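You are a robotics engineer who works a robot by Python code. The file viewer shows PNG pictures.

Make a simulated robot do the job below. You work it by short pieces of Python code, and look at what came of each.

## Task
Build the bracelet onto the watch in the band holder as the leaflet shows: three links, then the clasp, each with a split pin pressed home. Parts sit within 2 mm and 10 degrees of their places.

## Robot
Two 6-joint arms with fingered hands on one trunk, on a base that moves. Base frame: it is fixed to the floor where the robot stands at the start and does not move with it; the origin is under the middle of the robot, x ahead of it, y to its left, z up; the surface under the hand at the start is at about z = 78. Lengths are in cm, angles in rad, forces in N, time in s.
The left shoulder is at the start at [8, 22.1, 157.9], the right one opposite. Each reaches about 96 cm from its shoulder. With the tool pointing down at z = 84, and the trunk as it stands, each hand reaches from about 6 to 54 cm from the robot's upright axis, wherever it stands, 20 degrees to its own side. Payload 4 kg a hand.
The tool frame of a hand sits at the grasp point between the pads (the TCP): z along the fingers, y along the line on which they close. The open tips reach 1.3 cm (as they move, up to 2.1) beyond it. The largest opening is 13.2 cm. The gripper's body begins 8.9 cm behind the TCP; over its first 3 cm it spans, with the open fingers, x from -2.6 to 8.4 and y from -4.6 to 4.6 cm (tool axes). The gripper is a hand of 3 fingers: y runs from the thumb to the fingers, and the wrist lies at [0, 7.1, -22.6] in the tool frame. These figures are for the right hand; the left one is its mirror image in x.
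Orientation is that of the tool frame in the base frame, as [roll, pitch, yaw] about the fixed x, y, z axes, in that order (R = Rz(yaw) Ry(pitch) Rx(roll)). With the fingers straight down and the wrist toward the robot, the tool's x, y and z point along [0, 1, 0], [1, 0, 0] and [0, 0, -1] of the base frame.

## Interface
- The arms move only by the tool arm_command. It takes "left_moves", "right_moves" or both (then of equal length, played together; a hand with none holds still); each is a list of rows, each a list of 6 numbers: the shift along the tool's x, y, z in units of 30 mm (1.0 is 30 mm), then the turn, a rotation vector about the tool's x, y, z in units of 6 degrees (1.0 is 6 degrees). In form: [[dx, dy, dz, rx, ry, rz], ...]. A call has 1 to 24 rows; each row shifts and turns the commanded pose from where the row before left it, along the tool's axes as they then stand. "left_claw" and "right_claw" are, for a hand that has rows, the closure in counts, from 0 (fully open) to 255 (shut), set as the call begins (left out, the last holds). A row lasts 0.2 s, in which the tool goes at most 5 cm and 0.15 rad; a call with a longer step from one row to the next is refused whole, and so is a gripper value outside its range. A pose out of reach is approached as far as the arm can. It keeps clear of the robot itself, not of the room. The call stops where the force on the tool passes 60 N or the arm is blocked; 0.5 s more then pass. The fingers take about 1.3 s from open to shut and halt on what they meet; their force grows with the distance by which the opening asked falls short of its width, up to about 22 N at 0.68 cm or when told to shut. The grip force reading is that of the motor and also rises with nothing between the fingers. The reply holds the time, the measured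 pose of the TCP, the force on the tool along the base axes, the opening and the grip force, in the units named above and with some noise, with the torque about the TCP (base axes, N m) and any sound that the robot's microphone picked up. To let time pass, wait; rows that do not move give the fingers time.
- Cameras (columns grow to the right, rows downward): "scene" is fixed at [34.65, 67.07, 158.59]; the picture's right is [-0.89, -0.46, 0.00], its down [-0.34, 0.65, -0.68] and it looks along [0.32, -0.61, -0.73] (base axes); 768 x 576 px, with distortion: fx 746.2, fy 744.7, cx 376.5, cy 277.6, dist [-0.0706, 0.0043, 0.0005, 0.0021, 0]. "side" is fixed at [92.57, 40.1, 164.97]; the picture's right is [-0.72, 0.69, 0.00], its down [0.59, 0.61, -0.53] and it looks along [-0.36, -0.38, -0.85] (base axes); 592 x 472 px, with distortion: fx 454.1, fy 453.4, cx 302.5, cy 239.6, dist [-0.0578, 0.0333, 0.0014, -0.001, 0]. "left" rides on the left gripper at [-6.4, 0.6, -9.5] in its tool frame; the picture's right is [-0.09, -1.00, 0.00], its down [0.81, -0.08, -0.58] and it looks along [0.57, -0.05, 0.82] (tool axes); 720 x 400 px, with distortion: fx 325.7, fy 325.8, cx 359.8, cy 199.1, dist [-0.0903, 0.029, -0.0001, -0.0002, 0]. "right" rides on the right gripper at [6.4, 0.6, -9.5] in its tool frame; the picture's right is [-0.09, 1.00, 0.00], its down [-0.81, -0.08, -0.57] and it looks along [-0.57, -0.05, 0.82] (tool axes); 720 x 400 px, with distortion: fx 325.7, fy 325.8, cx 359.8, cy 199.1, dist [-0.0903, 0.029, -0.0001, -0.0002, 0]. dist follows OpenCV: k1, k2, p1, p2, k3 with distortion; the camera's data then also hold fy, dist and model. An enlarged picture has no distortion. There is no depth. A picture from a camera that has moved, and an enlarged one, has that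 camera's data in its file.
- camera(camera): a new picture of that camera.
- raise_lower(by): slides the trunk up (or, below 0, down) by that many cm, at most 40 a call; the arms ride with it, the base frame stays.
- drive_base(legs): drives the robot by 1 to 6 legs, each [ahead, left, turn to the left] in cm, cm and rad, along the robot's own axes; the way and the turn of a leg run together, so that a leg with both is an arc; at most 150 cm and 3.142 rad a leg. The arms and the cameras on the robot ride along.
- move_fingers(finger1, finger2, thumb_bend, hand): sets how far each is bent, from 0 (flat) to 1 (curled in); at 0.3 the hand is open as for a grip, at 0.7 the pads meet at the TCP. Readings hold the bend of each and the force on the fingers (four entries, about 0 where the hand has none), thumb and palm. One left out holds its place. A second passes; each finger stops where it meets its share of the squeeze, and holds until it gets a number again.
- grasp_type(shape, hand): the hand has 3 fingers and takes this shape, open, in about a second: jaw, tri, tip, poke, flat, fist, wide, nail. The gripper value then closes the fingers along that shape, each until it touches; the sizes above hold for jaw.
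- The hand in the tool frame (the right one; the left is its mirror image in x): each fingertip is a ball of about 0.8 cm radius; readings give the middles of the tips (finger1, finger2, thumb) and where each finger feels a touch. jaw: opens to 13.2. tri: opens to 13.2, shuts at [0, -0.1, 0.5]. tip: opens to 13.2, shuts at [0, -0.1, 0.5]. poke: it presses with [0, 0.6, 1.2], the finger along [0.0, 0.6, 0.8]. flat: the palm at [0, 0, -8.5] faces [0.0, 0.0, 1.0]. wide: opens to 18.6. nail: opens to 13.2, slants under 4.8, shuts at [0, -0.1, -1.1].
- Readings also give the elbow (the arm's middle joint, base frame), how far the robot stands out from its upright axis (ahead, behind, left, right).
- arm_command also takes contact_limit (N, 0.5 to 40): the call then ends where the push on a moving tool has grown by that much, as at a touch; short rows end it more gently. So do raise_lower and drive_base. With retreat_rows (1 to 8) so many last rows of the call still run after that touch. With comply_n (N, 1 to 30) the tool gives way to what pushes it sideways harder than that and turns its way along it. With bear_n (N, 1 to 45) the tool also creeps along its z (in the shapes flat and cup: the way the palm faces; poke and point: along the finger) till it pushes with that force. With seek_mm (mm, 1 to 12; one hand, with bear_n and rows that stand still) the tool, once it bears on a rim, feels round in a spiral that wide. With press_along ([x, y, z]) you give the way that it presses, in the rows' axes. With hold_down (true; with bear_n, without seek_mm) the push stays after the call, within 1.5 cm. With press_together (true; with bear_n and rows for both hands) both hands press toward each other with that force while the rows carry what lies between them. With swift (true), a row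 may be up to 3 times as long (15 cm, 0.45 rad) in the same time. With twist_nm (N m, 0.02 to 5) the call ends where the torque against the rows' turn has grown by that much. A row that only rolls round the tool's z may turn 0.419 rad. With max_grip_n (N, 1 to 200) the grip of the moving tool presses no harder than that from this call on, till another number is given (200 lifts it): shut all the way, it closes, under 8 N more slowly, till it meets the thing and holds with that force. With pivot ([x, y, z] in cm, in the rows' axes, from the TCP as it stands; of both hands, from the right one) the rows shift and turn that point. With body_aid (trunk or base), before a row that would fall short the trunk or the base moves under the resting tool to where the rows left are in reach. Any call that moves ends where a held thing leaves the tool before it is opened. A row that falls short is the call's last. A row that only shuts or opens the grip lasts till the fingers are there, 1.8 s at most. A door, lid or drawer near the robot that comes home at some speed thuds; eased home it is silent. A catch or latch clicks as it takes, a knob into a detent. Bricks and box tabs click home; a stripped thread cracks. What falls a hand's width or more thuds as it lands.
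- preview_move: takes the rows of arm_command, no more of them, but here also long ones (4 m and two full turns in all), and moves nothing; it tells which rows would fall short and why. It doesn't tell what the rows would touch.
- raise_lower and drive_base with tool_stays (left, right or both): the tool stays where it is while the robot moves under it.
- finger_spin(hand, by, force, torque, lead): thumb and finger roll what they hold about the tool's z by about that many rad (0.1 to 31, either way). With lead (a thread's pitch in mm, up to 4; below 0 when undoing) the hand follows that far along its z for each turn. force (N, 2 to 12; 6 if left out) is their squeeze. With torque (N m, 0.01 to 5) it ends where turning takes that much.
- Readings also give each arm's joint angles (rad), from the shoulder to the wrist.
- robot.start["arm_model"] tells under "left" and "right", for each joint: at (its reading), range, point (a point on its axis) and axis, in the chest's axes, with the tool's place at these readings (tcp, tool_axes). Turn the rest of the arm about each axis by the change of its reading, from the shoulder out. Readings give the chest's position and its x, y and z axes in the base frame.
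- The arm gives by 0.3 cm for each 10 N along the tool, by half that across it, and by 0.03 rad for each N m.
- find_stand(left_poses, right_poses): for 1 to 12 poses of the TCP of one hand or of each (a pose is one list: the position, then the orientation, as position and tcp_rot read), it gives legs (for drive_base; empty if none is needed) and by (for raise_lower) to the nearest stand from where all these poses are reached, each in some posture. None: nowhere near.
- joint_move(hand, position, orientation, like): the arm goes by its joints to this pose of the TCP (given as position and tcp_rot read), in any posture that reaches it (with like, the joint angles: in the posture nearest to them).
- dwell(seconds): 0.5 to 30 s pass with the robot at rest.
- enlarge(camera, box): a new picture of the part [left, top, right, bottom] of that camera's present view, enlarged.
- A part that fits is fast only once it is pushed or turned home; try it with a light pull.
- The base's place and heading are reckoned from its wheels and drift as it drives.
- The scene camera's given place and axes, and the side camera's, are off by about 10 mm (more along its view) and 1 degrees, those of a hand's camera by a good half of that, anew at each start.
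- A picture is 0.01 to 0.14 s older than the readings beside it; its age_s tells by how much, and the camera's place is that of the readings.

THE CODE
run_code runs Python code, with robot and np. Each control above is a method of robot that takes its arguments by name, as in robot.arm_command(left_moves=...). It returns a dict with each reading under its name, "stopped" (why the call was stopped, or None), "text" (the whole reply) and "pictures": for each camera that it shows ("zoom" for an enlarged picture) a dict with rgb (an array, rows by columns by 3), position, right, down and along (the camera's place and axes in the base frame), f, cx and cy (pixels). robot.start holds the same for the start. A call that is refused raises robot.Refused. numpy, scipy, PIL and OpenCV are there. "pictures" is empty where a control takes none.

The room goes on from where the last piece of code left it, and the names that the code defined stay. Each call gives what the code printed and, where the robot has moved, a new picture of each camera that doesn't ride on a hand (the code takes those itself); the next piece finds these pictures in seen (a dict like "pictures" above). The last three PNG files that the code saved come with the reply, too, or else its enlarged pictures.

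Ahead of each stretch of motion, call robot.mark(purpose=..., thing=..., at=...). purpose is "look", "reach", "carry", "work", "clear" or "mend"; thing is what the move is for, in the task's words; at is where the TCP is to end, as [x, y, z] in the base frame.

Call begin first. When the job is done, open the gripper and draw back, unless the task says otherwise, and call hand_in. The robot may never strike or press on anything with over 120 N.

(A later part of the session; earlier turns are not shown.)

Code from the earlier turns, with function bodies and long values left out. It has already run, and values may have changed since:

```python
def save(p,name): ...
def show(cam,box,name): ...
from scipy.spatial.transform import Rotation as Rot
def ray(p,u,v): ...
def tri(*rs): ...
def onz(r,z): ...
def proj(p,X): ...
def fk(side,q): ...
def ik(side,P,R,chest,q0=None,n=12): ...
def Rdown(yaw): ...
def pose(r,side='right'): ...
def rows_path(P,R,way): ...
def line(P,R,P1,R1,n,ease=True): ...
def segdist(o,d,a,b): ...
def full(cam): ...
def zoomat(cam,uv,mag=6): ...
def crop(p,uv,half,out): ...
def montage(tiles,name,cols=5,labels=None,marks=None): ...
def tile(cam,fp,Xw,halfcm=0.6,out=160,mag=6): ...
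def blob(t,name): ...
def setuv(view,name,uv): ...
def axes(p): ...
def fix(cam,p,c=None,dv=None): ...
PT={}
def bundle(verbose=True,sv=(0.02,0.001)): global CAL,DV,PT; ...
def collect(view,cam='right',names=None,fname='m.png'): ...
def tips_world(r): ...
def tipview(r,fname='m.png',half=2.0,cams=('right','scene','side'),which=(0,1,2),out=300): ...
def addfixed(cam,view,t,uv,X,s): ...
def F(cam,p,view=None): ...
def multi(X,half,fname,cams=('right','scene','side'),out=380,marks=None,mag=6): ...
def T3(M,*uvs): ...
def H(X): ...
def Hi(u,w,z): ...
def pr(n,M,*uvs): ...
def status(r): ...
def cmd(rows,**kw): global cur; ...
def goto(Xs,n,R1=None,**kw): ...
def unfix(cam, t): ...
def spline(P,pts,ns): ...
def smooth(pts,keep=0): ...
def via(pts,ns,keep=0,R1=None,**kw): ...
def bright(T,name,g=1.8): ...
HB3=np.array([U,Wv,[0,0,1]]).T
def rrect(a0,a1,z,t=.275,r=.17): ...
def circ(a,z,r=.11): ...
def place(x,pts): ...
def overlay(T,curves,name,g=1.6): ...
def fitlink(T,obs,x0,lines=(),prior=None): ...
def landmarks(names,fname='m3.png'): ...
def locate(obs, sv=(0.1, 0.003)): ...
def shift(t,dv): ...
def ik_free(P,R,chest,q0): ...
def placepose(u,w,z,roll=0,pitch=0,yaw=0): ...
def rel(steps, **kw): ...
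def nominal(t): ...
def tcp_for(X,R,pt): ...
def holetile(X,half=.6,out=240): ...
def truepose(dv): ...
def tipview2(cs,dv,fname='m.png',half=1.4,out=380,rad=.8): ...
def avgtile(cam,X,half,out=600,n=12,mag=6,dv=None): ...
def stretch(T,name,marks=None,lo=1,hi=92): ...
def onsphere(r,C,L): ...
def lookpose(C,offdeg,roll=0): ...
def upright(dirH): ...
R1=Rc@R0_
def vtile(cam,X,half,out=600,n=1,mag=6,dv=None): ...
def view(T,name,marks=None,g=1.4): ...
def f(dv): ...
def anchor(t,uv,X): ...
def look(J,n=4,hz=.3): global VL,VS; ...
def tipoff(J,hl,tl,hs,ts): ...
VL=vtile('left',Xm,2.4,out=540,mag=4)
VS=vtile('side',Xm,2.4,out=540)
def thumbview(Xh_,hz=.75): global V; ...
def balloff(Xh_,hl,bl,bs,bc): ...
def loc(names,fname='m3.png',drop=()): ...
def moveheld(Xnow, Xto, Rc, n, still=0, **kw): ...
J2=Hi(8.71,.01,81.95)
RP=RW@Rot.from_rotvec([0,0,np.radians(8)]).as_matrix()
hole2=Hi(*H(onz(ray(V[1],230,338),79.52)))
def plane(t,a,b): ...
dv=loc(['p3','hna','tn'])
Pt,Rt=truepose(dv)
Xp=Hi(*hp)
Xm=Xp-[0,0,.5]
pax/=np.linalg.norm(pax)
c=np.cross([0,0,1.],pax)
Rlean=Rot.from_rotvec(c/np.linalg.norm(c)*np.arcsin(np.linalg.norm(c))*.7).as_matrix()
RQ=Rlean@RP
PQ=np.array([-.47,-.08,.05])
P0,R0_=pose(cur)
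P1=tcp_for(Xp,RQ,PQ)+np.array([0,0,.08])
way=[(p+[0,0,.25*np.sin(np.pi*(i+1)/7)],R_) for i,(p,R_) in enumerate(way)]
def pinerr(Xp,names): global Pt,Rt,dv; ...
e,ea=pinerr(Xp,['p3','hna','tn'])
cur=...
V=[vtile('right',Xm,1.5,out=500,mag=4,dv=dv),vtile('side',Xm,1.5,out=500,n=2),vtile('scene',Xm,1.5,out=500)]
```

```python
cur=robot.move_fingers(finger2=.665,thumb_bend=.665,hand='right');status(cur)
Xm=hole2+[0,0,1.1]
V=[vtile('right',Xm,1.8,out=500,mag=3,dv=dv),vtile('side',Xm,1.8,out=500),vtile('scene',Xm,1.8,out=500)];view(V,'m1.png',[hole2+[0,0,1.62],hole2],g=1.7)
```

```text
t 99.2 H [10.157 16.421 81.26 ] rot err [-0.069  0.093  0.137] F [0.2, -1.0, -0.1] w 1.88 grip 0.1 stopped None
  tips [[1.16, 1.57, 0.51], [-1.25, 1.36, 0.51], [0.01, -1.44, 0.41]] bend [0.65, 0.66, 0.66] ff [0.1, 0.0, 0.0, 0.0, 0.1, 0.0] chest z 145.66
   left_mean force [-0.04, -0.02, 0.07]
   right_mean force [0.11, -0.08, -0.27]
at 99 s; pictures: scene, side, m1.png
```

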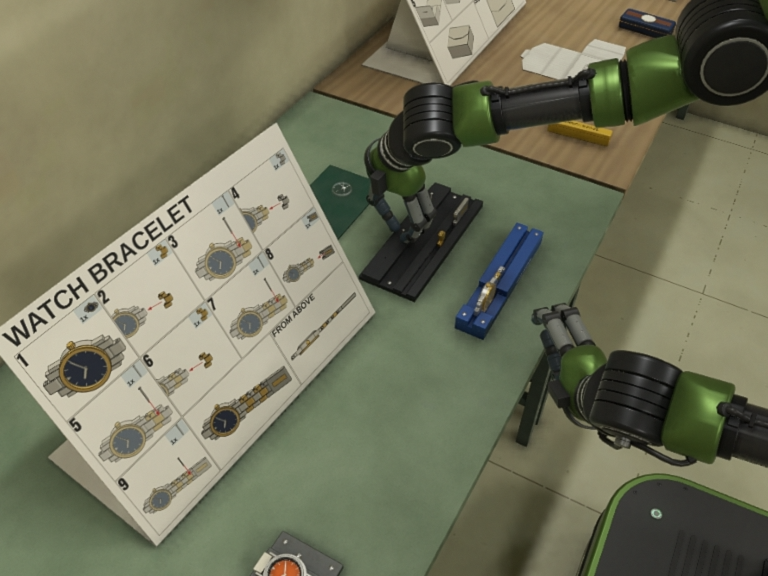

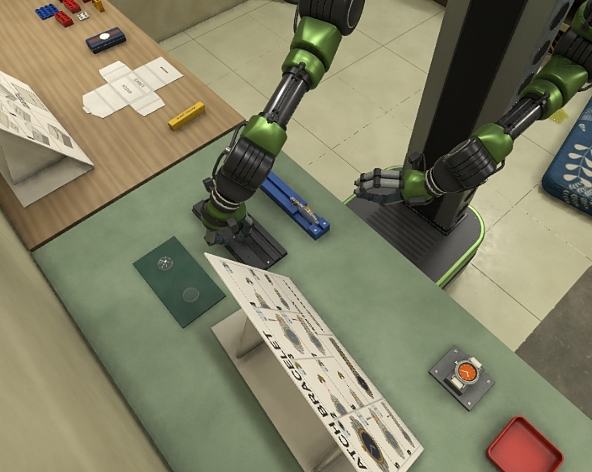

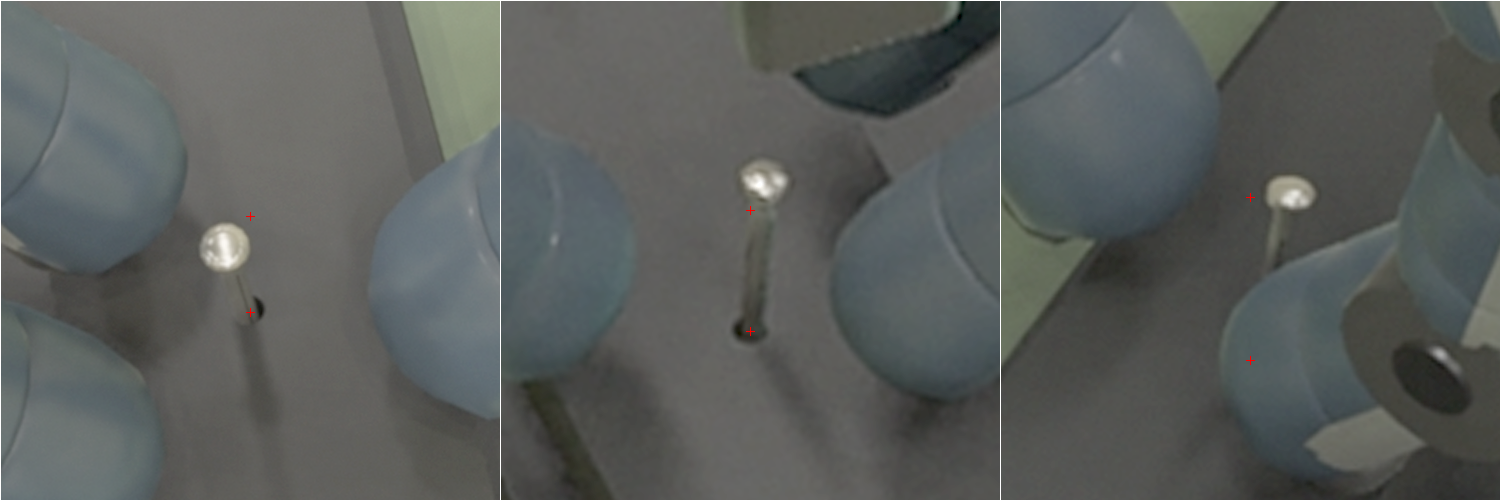

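```python
X3,e3=tri(ray(V[0],225,247),ray(V[1],264,180),ray(V[2],290,193));print(H(X3),e3)
Xp=Hi(*pr('head',V[1:],(264,180),(290,193)))
RQ=RP;PQ=np.array([-.44,-.12,.04])
dv=loc(['p3','hna','tn']);Pt,Rt=truepose(dv)
P0,R0_=pose(cur);P1=tcp_for(Xp,RQ,PQ)+(P0-Pt)-HB3@np.array([.06,.03,.0]);print(H(Pt),'->',H(tcp_for(Xp,RQ,PQ)))
r=cmd(rows_path(P0,R0_,line(P0,R0_,P1,RQ,4))+[[0]*6])
e,ea=pinerr(Xp,['p3','hna','tn']);print(e)
```

```text
[10.212 16.275 81.12 ] [np.float64(0.008120170054223759), np.float64(0.011402728774337045), np.float64(0.012095551080979861)]
head [10.234 16.275 81.093] [0.004 0.004]
[('p3', array([90.901, 86.129])), ('hna', array([93.032, 87.985])), ('tn', array([91.053, 87.845]))]
dv (u,w,z) [ 0.048  0.063 -0.027] rot [ 0.    -0.001  0.   ] res [-0.1  0.  -0.   0.1  0.1 -0.1]
[10.215 16.488 81.228] -> [10.653 16.095 81.133]
t 100.4 H [10.68  15.924 81.13 ] rot err [0.    0.002 0.141] F [1.0, -0.7, 0.1] w 1.93 grip 0.1 stopped None
  tips [[1.16, 1.57, 0.51], [-1.25, 1.36, 0.51], [0.02, -1.54, 0.43]] bend [0.65, 0.66, 0.66] ff [0.0, 0.0, 0.0, 0.0, 0.1, 0.0] chest z 145.66
[('p3', array([91.978, 74.617])), ('hna', array([97.021, 81.645])), ('tn', array([93.088, 79.159]))]
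dv (u,w,z) [-0.018  0.093 -0.011] rot [ 0.001 -0.001  0.001] res [-0.   0.2  0.1 -0.1 -0.2 -0. ]
head in tool [-0.463 -0.19   0.024] across -0.065 along -0.035 down -0.016
[-0.013  0.073  0.016]
at 100 s; pictures: scene, side, m3.png
```

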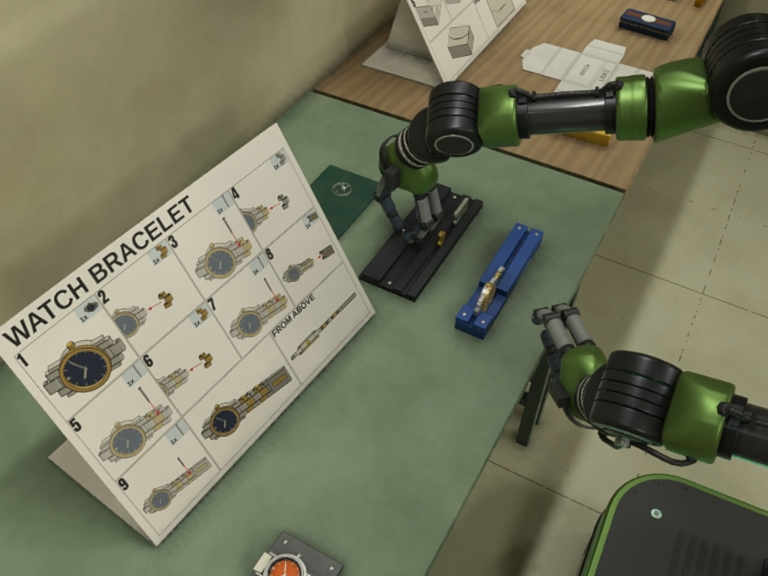

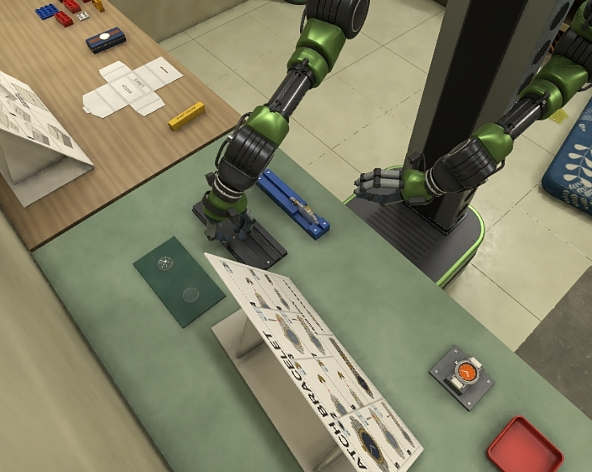

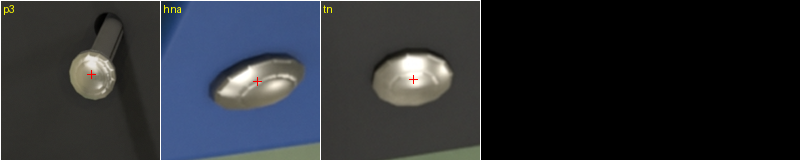

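```python
cur=robot.move_fingers(finger2=.704,thumb_bend=.699,hand='right');status(cur)
Xm=Xp-[0,0,.3]
def pinview(Xp,half=1.4):
    global V
    V=[vtile('right',Xp-[0,0,.3],half,out=500,mag=4,dv=dv),vtile('side',Xp-[0,0,.3],half,out=500,n=2)]
    Pt,Rt=truepose(dv);tp=[Pt+Rt@(np.array(t)+[.13,0,0]) for t in cur['right_fingertips'][1:]];Mk=[]
    for t in V: Mk.append([proj(t,Xp),proj(t,(tp[0]+tp[1])/2)]+[proj(t,C+.8*(np.cos(a)*t['right']+np.sin(a)*t['down'])) for C in tp for a in np.arange(0,6.28,.3927)])
    montage(bright(V,'',1.7),'m1.png',2,None,Mk)
dv=loc(['p3','hna','tn']);pinview(Xp)
```

```text
t 101.4 H [10.679 15.944 81.13 ] rot err [0.    0.002 0.141] F [0.2, 0.0, 1.2] w 1.48 grip 0.1 stopped None
  tips [[1.16, 1.57, 0.51], [-1.2, 0.88, 0.51], [-0.02, -1.08, 0.45]] bend [0.65, 0.69, 0.69] ff [0.0, 0.0, 0.0, 0.0, 0.1, 0.0] chest z 145.66
   left_mean force [-0.02, -0.16, -0.05]
   right_mean force [-0.06, 0.01, 0.11]
[('p3', array([93.001, 73.647])), ('hna', array([97.688, 81.283])), ('tn', array([93.497, 78.006]))]
dv (u,w,z) [-0.02   0.097 -0.006] rot [ 0.001 -0.     0.001] res [-0.1  0.1  0.1 -0.1 -0.1  0. ]
at 101 s; pictures: scene, side, m3.png, m1.png
```

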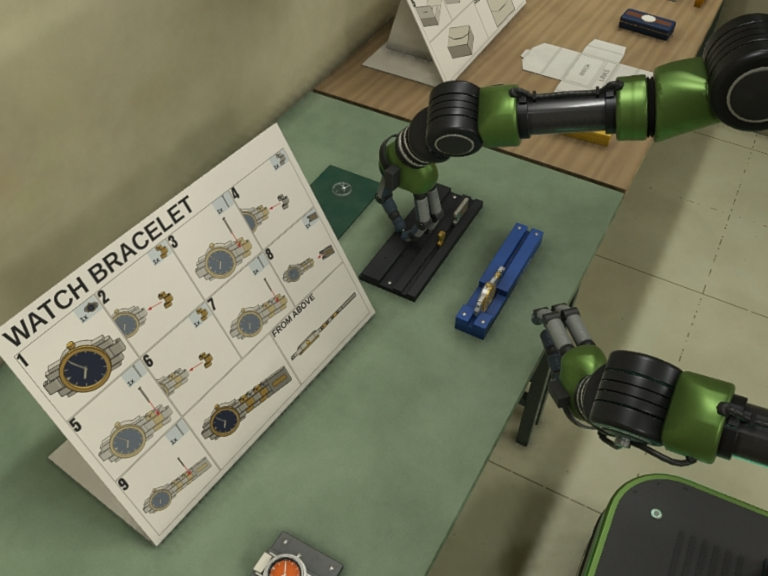

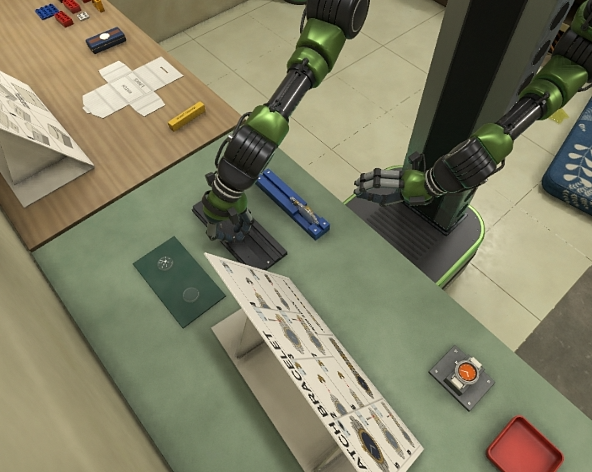

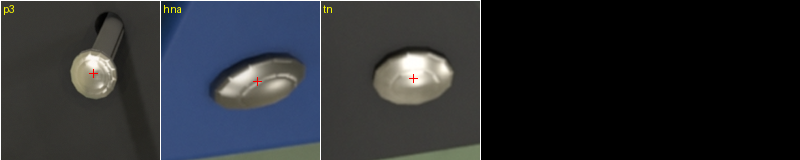

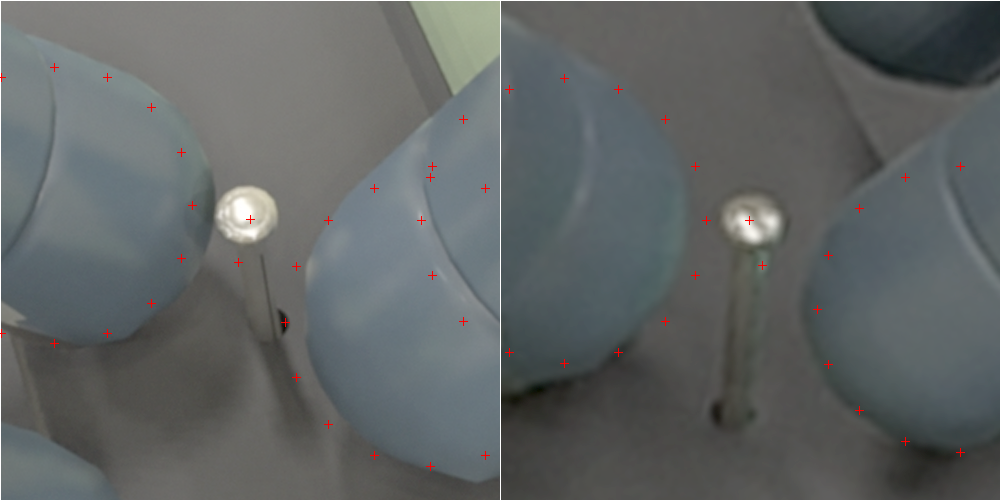

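```python
cur=robot.move_fingers(finger2=.735,thumb_bend=.732,hand='right');status(cur)
pinview(Xp)
```

```text
t 102.4 H [10.659 15.933 81.12 ] rot err [0.    0.002 0.141] F [0.4, 0.2, -0.9] w 0.84 grip 3.2 stopped None
  tips [[1.16, 1.57, 0.51], [-1.22, 0.56, 0.36], [-0.03, -0.33, 0.19]] bend [0.65, 0.71, 0.73] ff [0.1, 3.9, 0.0, 0.1, 3.3, 0.1] chest z 145.66
   left_mean force [0.04, 0.19, 0.1]
   right_mean force [-0.16, 0.31, 0.04]
   right_touch [None, [-0.83, 0.02, 0.31], [-0.58, 0.0, 0.01]]
at 102 s; pictures: scene, side, m1.png
```

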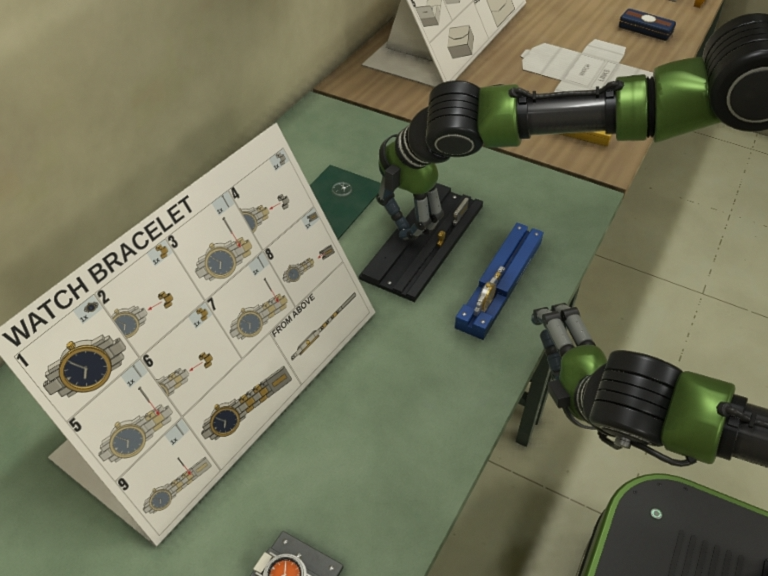

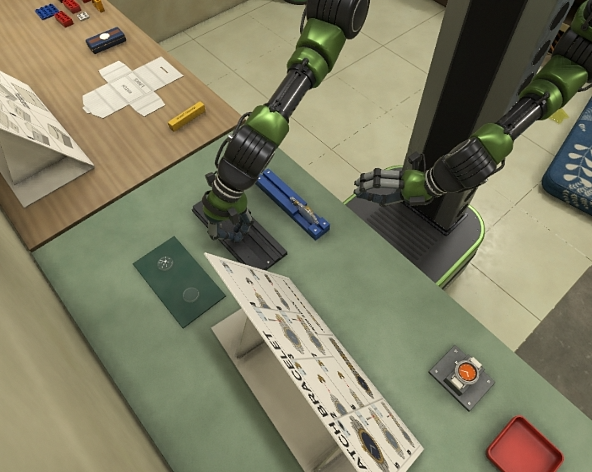

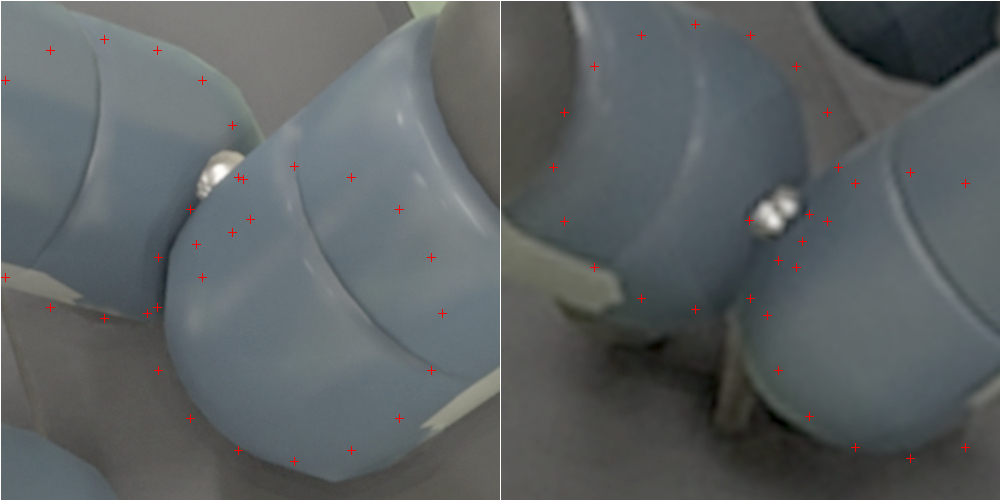

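```python
hp=pr('head',V,(225,178),(276,211));Xh_=Hi(*hp)
pa=(Xh_-hole2)/np.linalg.norm(Xh_-hole2);print('axis',HB3.T@pa)
def carrypin(Xh_,pa,lean,J,hover=.75):
    global R1
    P0,R0_=pose(cur);Pt,Rt=truepose(dv)
    a=HB3@np.array([lean[0],lean[1],np.sqrt(1-lean[0]**2-lean[1]**2)]);Rc=upright(HB3.T@(-a));R1=Rc@R0_
    P1=J+[0,0,2.44+hover]+Rc@(Pt-Xh_);hh=H(P1);h=H(P0)
    robot.mark(purpose='carry',thing=PINNAME,at=[float(v) for v in P1-[0,0,hover+.7]])
    A_=P0+pa*.9;B_=A_+[0,0,.9];hb=H(B_)
    return via([A_,B_,Hi(hb[0]+(hh[0]-hb[0])*.1,hb[1]-1.5,85.3),Hi(hh[0],hh[1]+1.2,85.7),Hi(*hh)],[3,1,2,7,2],keep=4,R1=R1)
PINNAME='second split pin'
r=carrypin(Xh_,pa,(.016,-.19),J2)
def hoverview(J):
    global VL,VS
    VL=vtile('left',J+[0,0,.6],1.3,out=600);VS=vtile('side',J+[0,0,1.5],1.5,out=600,n=5)
    a=dict(VS);l,h=np.percentile(VS['flt'],1),np.percentile(VS['flt'],97);a['rgb']=(255*np.clip((VS['flt']-l)/(h-l),0,1)**.85).astype(np.uint8)
    montage([bright([VL],'',1.3)[0],a],'m1.png',2,None,[[proj(VL,J)],[proj(VS,J)]]);print('predicted hole',proj(VL,J),proj(VS,J))
hoverview(J2)
```

```text
head [10.09  16.181 81.336] [0.002 0.002]
axis [ 0.041 -0.167  0.985]
t 104.4 H [10.631 13.839 85.16 ] rot err [-0.034  0.008  0.142] F [0.9, -0.6, 0.2] w 0.88 grip 0.0 stopped stopped in row 8 (right hand): the held thing left the tool; the commanded pose is now the measured one
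  tips [[1.16, 1.57, 0.51], [-1.19, 0.3, 0.17], [0.04, -0.41, 0.16]] bend [0.65, 0.73, 0.73] ff [0.0, 0.0, 0.1, 0.1, 0.0, 0.0] chest z 145.66
predicted hole [300.    430.623] [300.    478.704]
at 104 s; pictures: scene, side, m1.png
```

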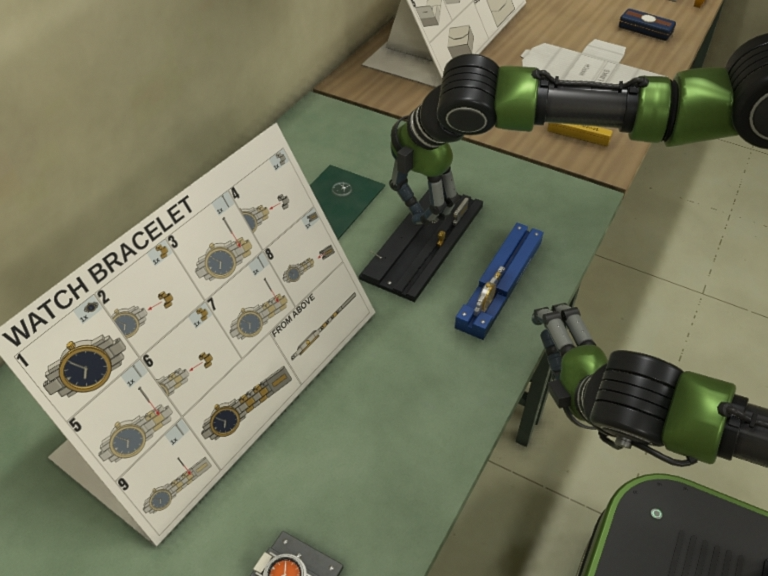

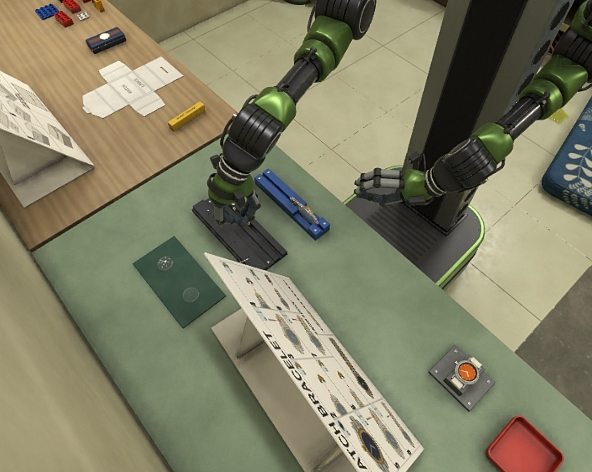

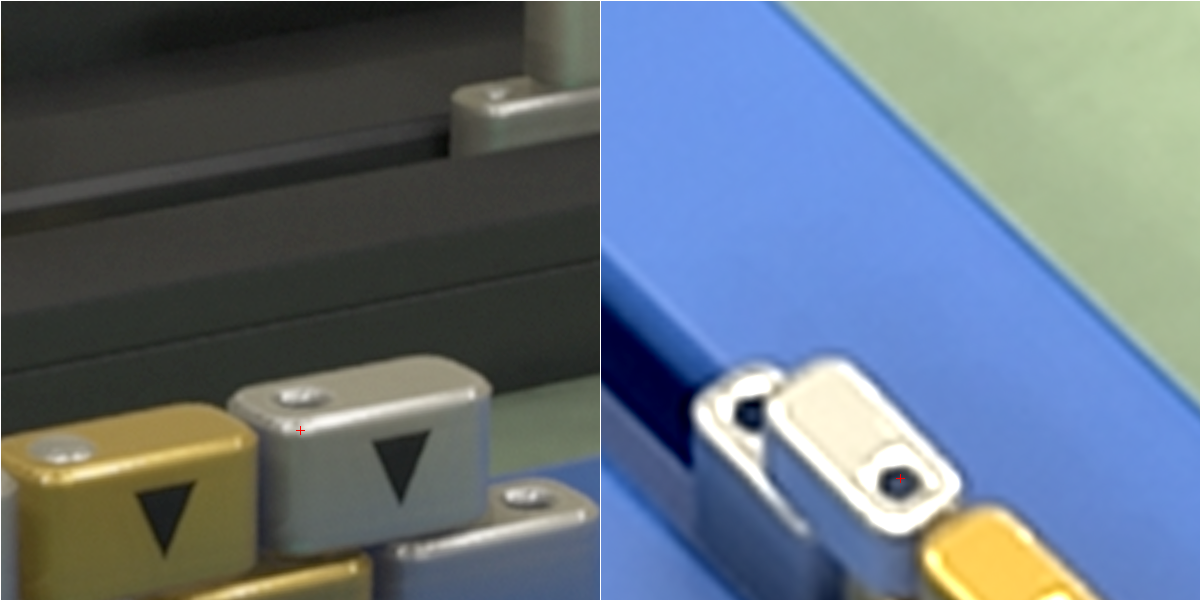

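```python
sc_=fix('scene',full('scene'));sd_=fix('side',full('side'))
X0,e0=tri(ray(sc_,378,256),ray(sd_,245,260));print(H(X0),e0)
V=[vtile('scene',X0,2.5,out=600),vtile('side',X0,2.5,out=600,n=2)];view(V,'m1.png',g=1.7)
save(full('right'),'r.png');print(cur['text'][-300:])
```

```text
[ 4.782 17.582 79.574] [np.float64(0.015347056900762353), np.float64(0.015347056900756209)]
0]
robot x, y, heading: [-0.03, 0.41, -0.001]
stands out: [71.0, 29.0, 29.7, 30.9]
chest position: [0.43, -0.05, 145.66]
chest axes: [[1.0, 0.0, -0.002], [0.0, 1.0, -0.0003], [0.002, 0.0003, 1.0]]
stopped in row 8 (right hand): the held thing left the tool; the commanded pose is now the measured one
at 104 s; pictures: m1.png, r.png
```

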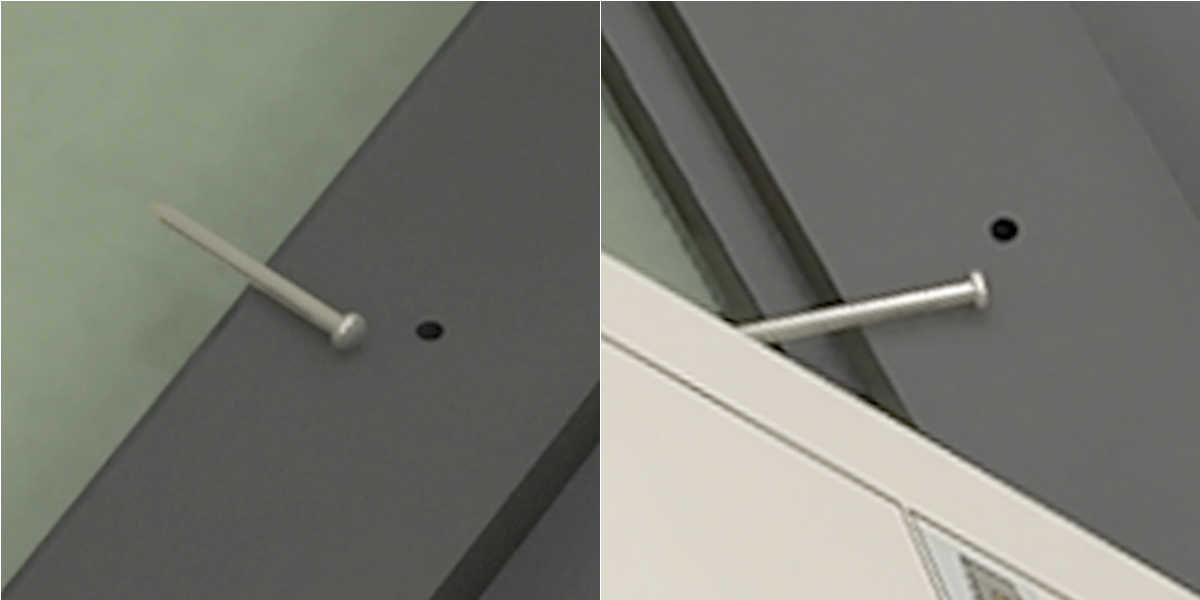

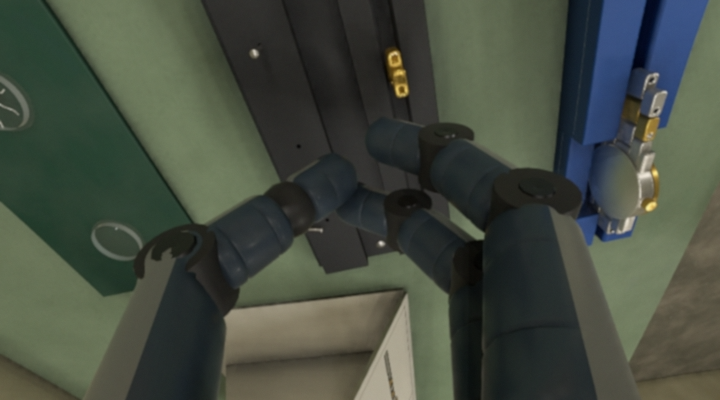

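```python
FALL0=[dict(t) for t in V]
hd=pr('fallen head',V,(346,331),(378,290));
print('fallen tip',H(onz(ray(V[0],155,208),79.62)),'bar edge',H(onz(ray(V[0],250,288),79.52)),H(onz(ray(V[0],477,2),79.52)),'hole',H(onz(ray(V[0],429,330),79.52)))
RQ=RP;PQ=np.array([-.46,-.18,.02])
Xp=PT['p3'];Xg=tcp_for(Xp,RP,PQ);hg=H(Xg)
robot.mark(purpose='reach',thing='split pin for the second link',at=[float(v) for v in Xg])
r=via([Hi(hg[0]-.3,hg[1]-.2,84.0),Hi(hg[0]-.08,hg[1]-.05,82.8),Hi(hg[0]-.08,hg[1]-.05,hg[2]+.08)],[4,2,3],R1=RP,right_claw=222)
e,ea=pinerr(Xp,['p3','p4','hna','tn']);print(e)
save(full('right'),'r.png')
```

```text
fallen head [ 4.506 16.995 79.731] [0.008 0.008]
fallen tip [ 5.094 19.156 79.62 ] bar edge [ 4.747 18.042 79.52 ] [ 8.705 18.065 79.52 ] hole [ 5.049 16.501 79.52 ]
t 106.8 H [15.257 16.084 81.28 ] rot err [-0.001  0.002  0.141] F [0.4, 0.0, 0.0] w 1.8 grip 0.0 stopped None
  tips [[1.16, 1.57, 0.51], [-1.24, 1.57, 0.45], [-0.03, -1.78, 0.37]] bend [0.65, 0.65, 0.64] ff [0.0, 0.1, 0.1, 0.0, 0.0, 0.0] chest z 145.66
[('p3', array([87.441, 79.342])), ('p4', array([88.369, 83.501])), ('hna', array([83.212, 74.2  ])), ('tn', array([86.743, 72.725]))]
dv (u,w,z) [0.052 0.024 0.045] rot [ 0.001  0.001 -0.001] res [ 0.1 -0.1 -0.2 -0.1 -0.2 -0.   0.2  0.3]
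head in tool [-0.394 -0.203  0.207] across 0.032 along -0.062 down 0.187
[ 0.069  0.014 -0.187]
at 107 s; pictures: scene, side, m3.png, r.png
```

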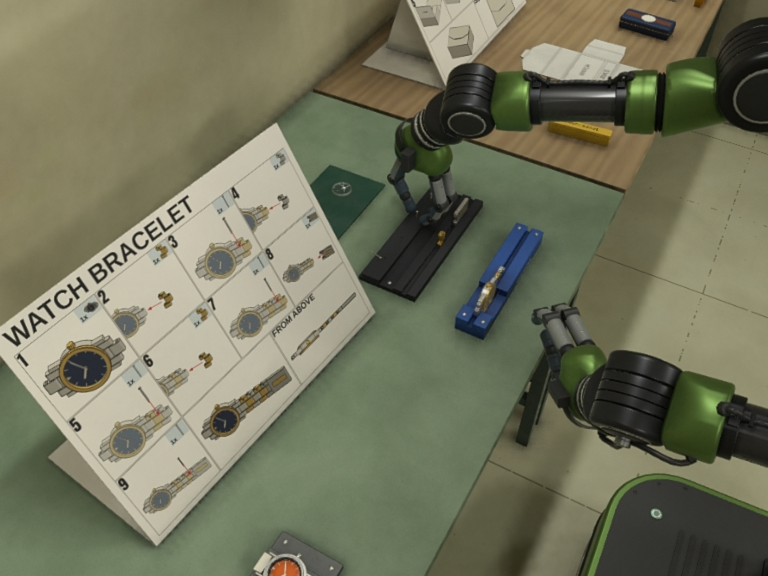

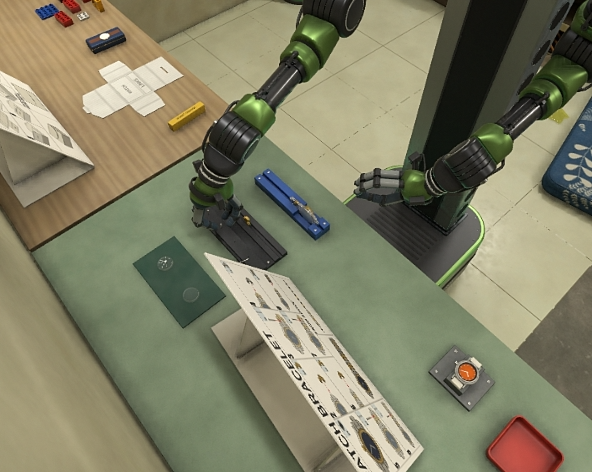

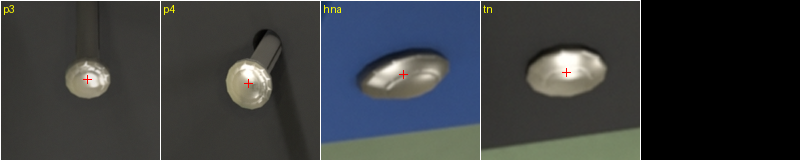

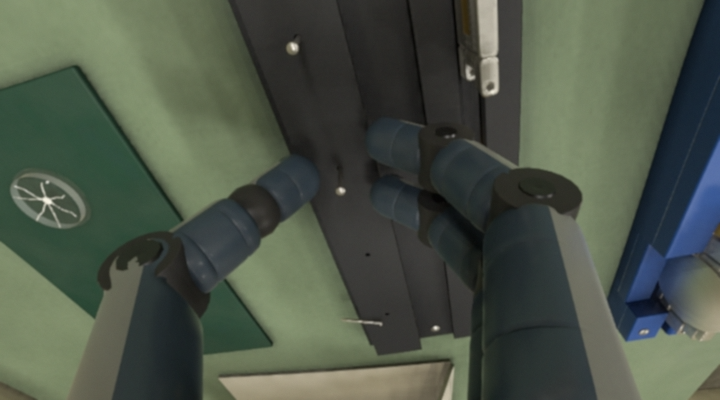

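```python
print(cur['text'])
print({k:H(v) for k,v in PT.items()})
```

```text
clock: 106.8
left_position: [41.32, 5.06, 86.57]
left_tcp_rot: [1.859, 0.079, 0.69]
left_ft_force: [0.0, 0.7, -0.6]
left_wrist_torque: [0.0, 0.04, -0.01]
left_width: 1.19
left_grip_force: 0.0
left_shape: jaw
left_bend: [0.67, 0.67, 0.67]
left_finger forces: [0.1, 0.0, 0.1, 0.0, 0.0, 0.0]
left_fingertips: [[-1.18, 1.47, 0.43], [1.15, 1.41, 0.37], [0.01, -1.53, 0.41]]
left_joint angles: [-0.059, -0.407, 0.0, 1.792, 0.534, -1.075, -0.983]
left_elbow: [-3.4, 22.97, 109.94]
right_position: [67.44, -13.35, 81.28]
right_tcp_rot: [3.141, -0.002, -1.756]
right_ft_force: [0.4, 0.0, 0.0]
right_wrist_torque: [0.02, -0.02, -0.01]
right_width: 1.8
right_grip_force: 0.0
right_shape: tip
right_bend: [0.65, 0.65, 0.64]
right_finger forces: [0.0, 0.1, 0.1, 0.0, 0.0, 0.0]
right_fingertips: [[1.16, 1.57, 0.51], [-1.24, 1.57, 0.45], [-0.03, -1.78, 0.37]]
right_joint angles: [-0.19, 0.468, 0.0, 0.92, -0.351, -0.756, -2.59]
right_elbow: [27.61, -18.21, 113.93]
right joints allow a turn about the tool's z of: [0.873, -0.175]
trunk travel left (down, up): [-71.0, 13.0]
robot x, y, heading: [-0.02, 0.41, -0.001]
stands out: [73.6, 29.0, 29.7, 30.5]
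chest position: [0.42, -0.06, 145.66]
chest axes: [[1.0, 0.0, -0.0019], [0.0, 1.0, -0.0002], [0.0019, 0.0002, 1.0]]
{'L1top': array([ 2.617, 10.984, 81.144]), 'hfa': array([19.992,  1.398, 80.454]), 'hfb': array([19.99 , -1.398, 80.452]), 'hna': array([ 0.002,  1.399, 80.504]), 'hnb': array([-0.002, -1.399, 80.514]), 'p1': array([ 4.953, 16.391, 81.138]), 'p2': array([ 9.947, 16.387, 81.138]), 'p3': array([14.938, 16.386, 81.128]), 'p4': array([19.94 , 16.389, 81.115]), 'tf': array([23.463, 13.876, 78.79 ]), 'tn': array([ 1.52 , 13.879, 78.819])}
at 107 s; pictures: none, as the robot has not moved
```

```python
rel([(0,0,-.08),(0,0,-.06)])
e,et=pinerr(Xp,['p3','p4','hna','tn']);print(e,et)
pinview(Xp)
```

```text
t 107.3 H [15.165 15.91  81.21 ] rot err [-0.001  0.002  0.139] F [-0.4, 0.3, 0.8] w 1.8 grip 0.0 stopped None
  tips [[1.16, 1.57, 0.51], [-1.24, 1.57, 0.45], [-0.03, -1.78, 0.37]] bend [0.65, 0.65, 0.64] ff [0.0, 0.0, 0.0, 0.0, 0.0, 0.1] chest z 145.66
[('p3', array([81.7  , 89.957])), ('p4', array([79.729, 83.583])), ('hna', array([98.075, 98.263])), ('tn', array([85.814, 95.368]))]
dv (u,w,z) [ 0.005 -0.001 -0.118] rot [ 0.001 -0.    -0.   ] res [-0.  -0.4 -0.1  0.1 -0.3 -0.   0.4  0.2]
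head in tool [-0.298 -0.424 -0.036] across -0.051 along -0.287 down -0.056
[0.194 0.219 0.057] [-0.051 -0.287 -0.056]
at 107 s; pictures: scene, side, m3.png, m1.png
```

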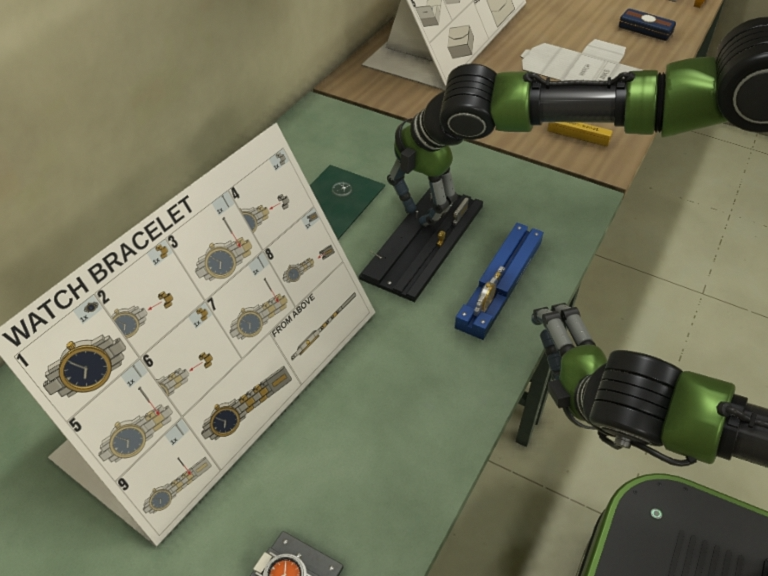

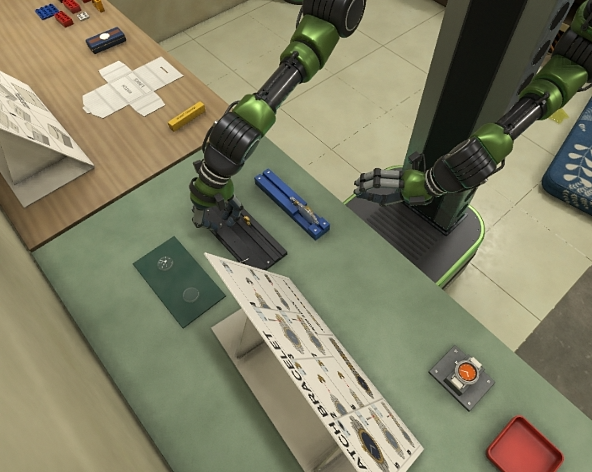

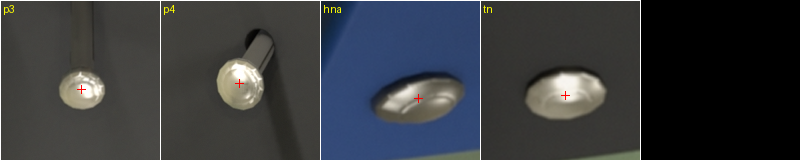

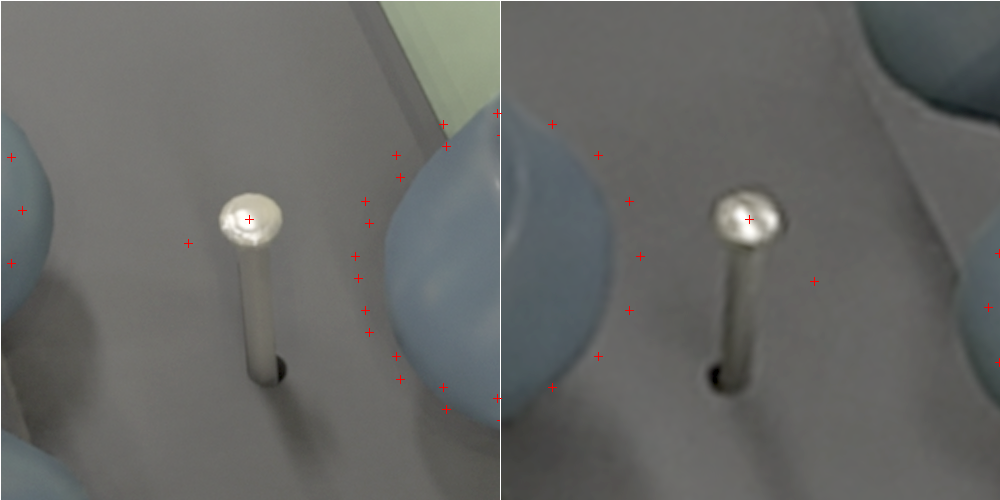

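```python
rel([(.07,.08,.02),(.06,.07,.01)])
e,et=pinerr(Xp,['p3','p4','hna','tn']);print(e,et)
```

```text
t 107.8 H [15.26  16.244 81.15 ] rot err [-0.001  0.002  0.139] F [0.4, 0.1, 0.1] w 1.8 grip 0.0 stopped None
  tips [[1.16, 1.57, 0.51], [-1.24, 1.57, 0.45], [-0.03, -1.78, 0.37]] bend [0.65, 0.65, 0.64] ff [0.1, 0.0, 0.0, 0.0, 0.1, 0.1] chest z 145.66
[('p3', array([90.689, 73.153])), ('p4', array([89.562, 68.528])), ('hna', array([102.056,  77.562])), ('tn', array([93.165, 73.686]))]
dv (u,w,z) [-0.048  0.078 -0.035] rot [ 0.002  0.001 -0.   ] res [ 0.  -0.4 -0.3  0.2 -0.3  0.   0.5  0.3]
head in tool [-0.265 -0.004 -0.   ] across 0.262 along -0.008 down -0.020
[ 0.168 -0.201  0.02 ] [ 0.262 -0.008 -0.02 ]
at 108 s; pictures: scene, side, m3.png
```

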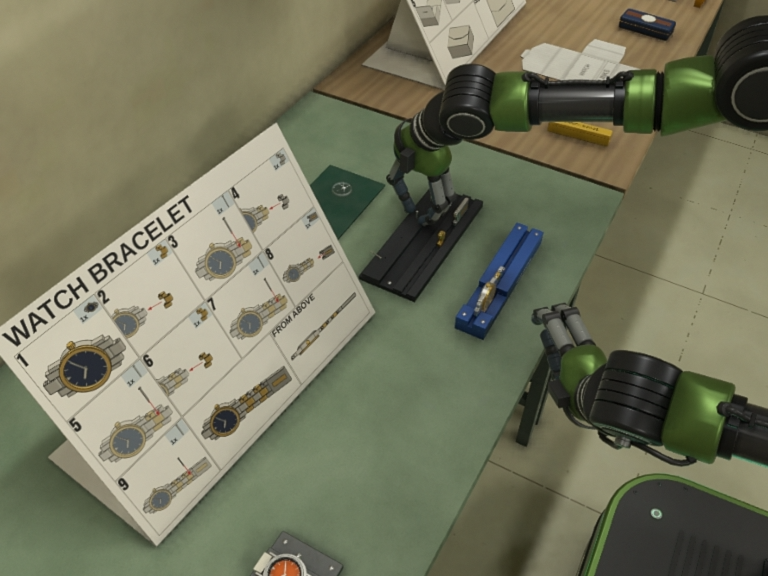

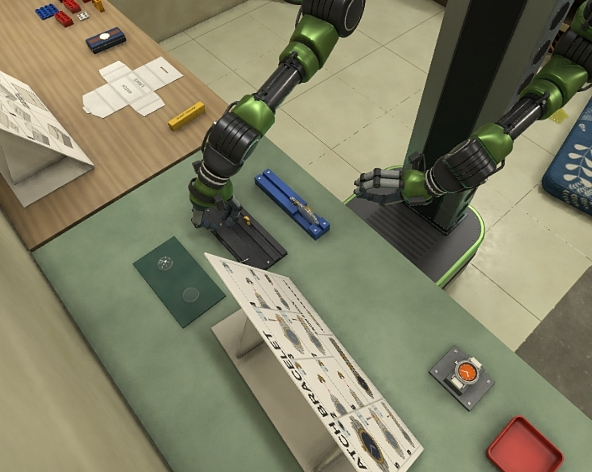

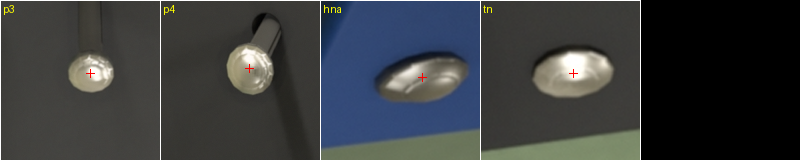

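```python
rel([(.07,-.05,.0),(.06,-.04,.0)])
e,et=pinerr(Xp,['p3','p4','hna','tn']);print(e,et)
print(cur['right_joint angles'])
```

```text
t 108.6 H [15.532 15.976 81.19 ] rot err [-0.001  0.002  0.141] F [-0.2, -0.6, -0.3] w 1.8 grip 0.1 stopped None
  tips [[1.16, 1.57, 0.51], [-1.24, 1.57, 0.45], [-0.03, -1.78, 0.37]] bend [0.65, 0.65, 0.64] ff [0.0, 0.0, 0.0, 0.0, 0.0, 0.1] chest z 145.66
[('p3', array([78.04 , 83.621])), ('p4', array([75.521, 78.529])), ('hna', array([96.85 , 88.389])), ('tn', array([84.542, 84.591]))]
dv (u,w,z) [-0.023 -0.039 -0.091] rot [ 0.003  0.001 -0.002] res [ 0.1 -0.4 -0.1  0.  -0.3 -0.1  0.3  0.5]
head in tool [-0.617 -0.329 -0.018] across -0.216 along 0.001 down -0.038
[-0.134  0.17   0.038] [-0.216  0.001 -0.038]
[-0.187, 0.469, 0.0, 0.913, -0.349, -0.75, -2.592]
at 109 s; pictures: scene, side, m3.png
```

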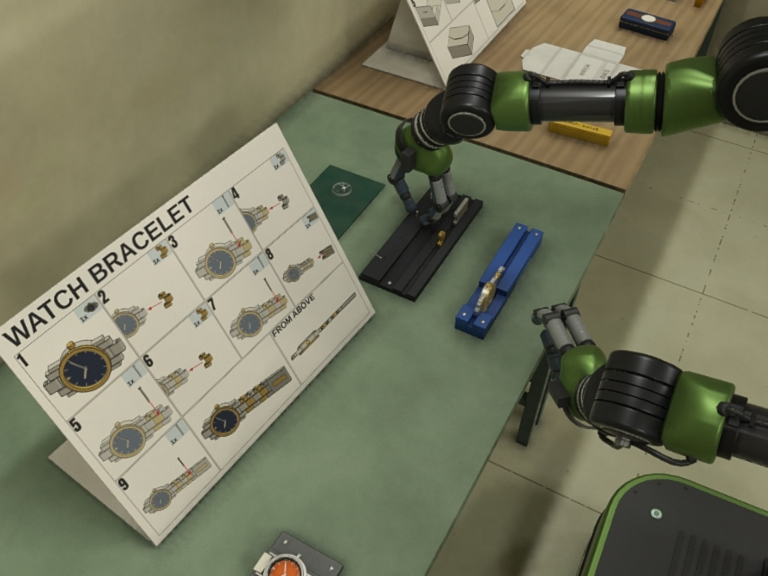

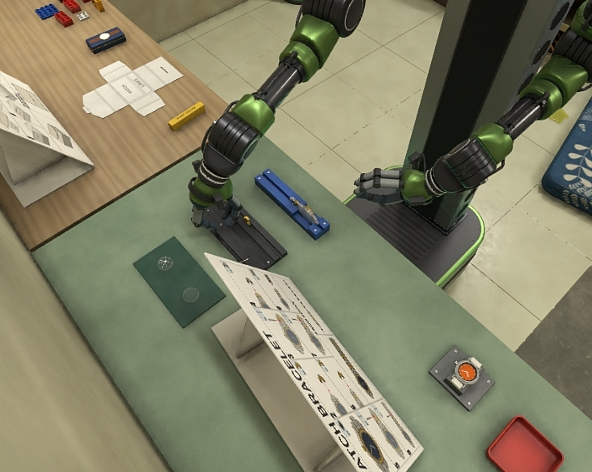

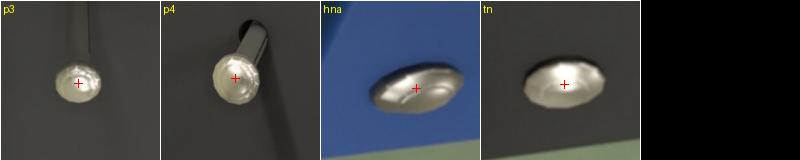

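```python
cur=robot.move_fingers(hand='right',finger2=.700,thumb_bend=.695);status(cur)
e,et=pinerr(Xp,['p3','p4','hna','tn']);print(e,et)
print(cur['right_joint angles'])
pinview(Xp)
```

```text
t 109.8 H [15.532 15.976 81.2  ] rot err [-0.001  0.002  0.139] F [0.5, 0.2, 0.3] w 1.42 grip 0.1 stopped None
  tips [[1.16, 1.57, 0.51], [-1.19, 0.78, 0.52], [0.03, -0.99, 0.47]] bend [0.65, 0.7, 0.69] ff [0.0, 0.0, 0.1, 0.1, 0.1, 0.0] chest z 145.66
   left_mean force [0.1, -0.04, -0.29]
   right_mean force [-0.16, -0.09, 0.08]
[('p3', array([78.261, 84.168])), ('p4', array([75.686, 79.166])), ('hna', array([96.573, 88.764])), ('tn', array([84.595, 85.38 ]))]
dv (u,w,z) [-0.02  -0.037 -0.091] rot [ 0.002  0.001 -0.002] res [ 0.1 -0.4 -0.   0.  -0.3 -0.1  0.3  0.5]
head in tool [-0.621 -0.329 -0.01 ] across -0.219 along 0.003 down -0.030
[-0.138  0.17   0.03 ] [-0.219  0.003 -0.03 ]
[-0.187, 0.469, 0.0, 0.913, -0.349, -0.749, -2.592]
at 110 s; pictures: scene, side, m3.png, m1.png
```

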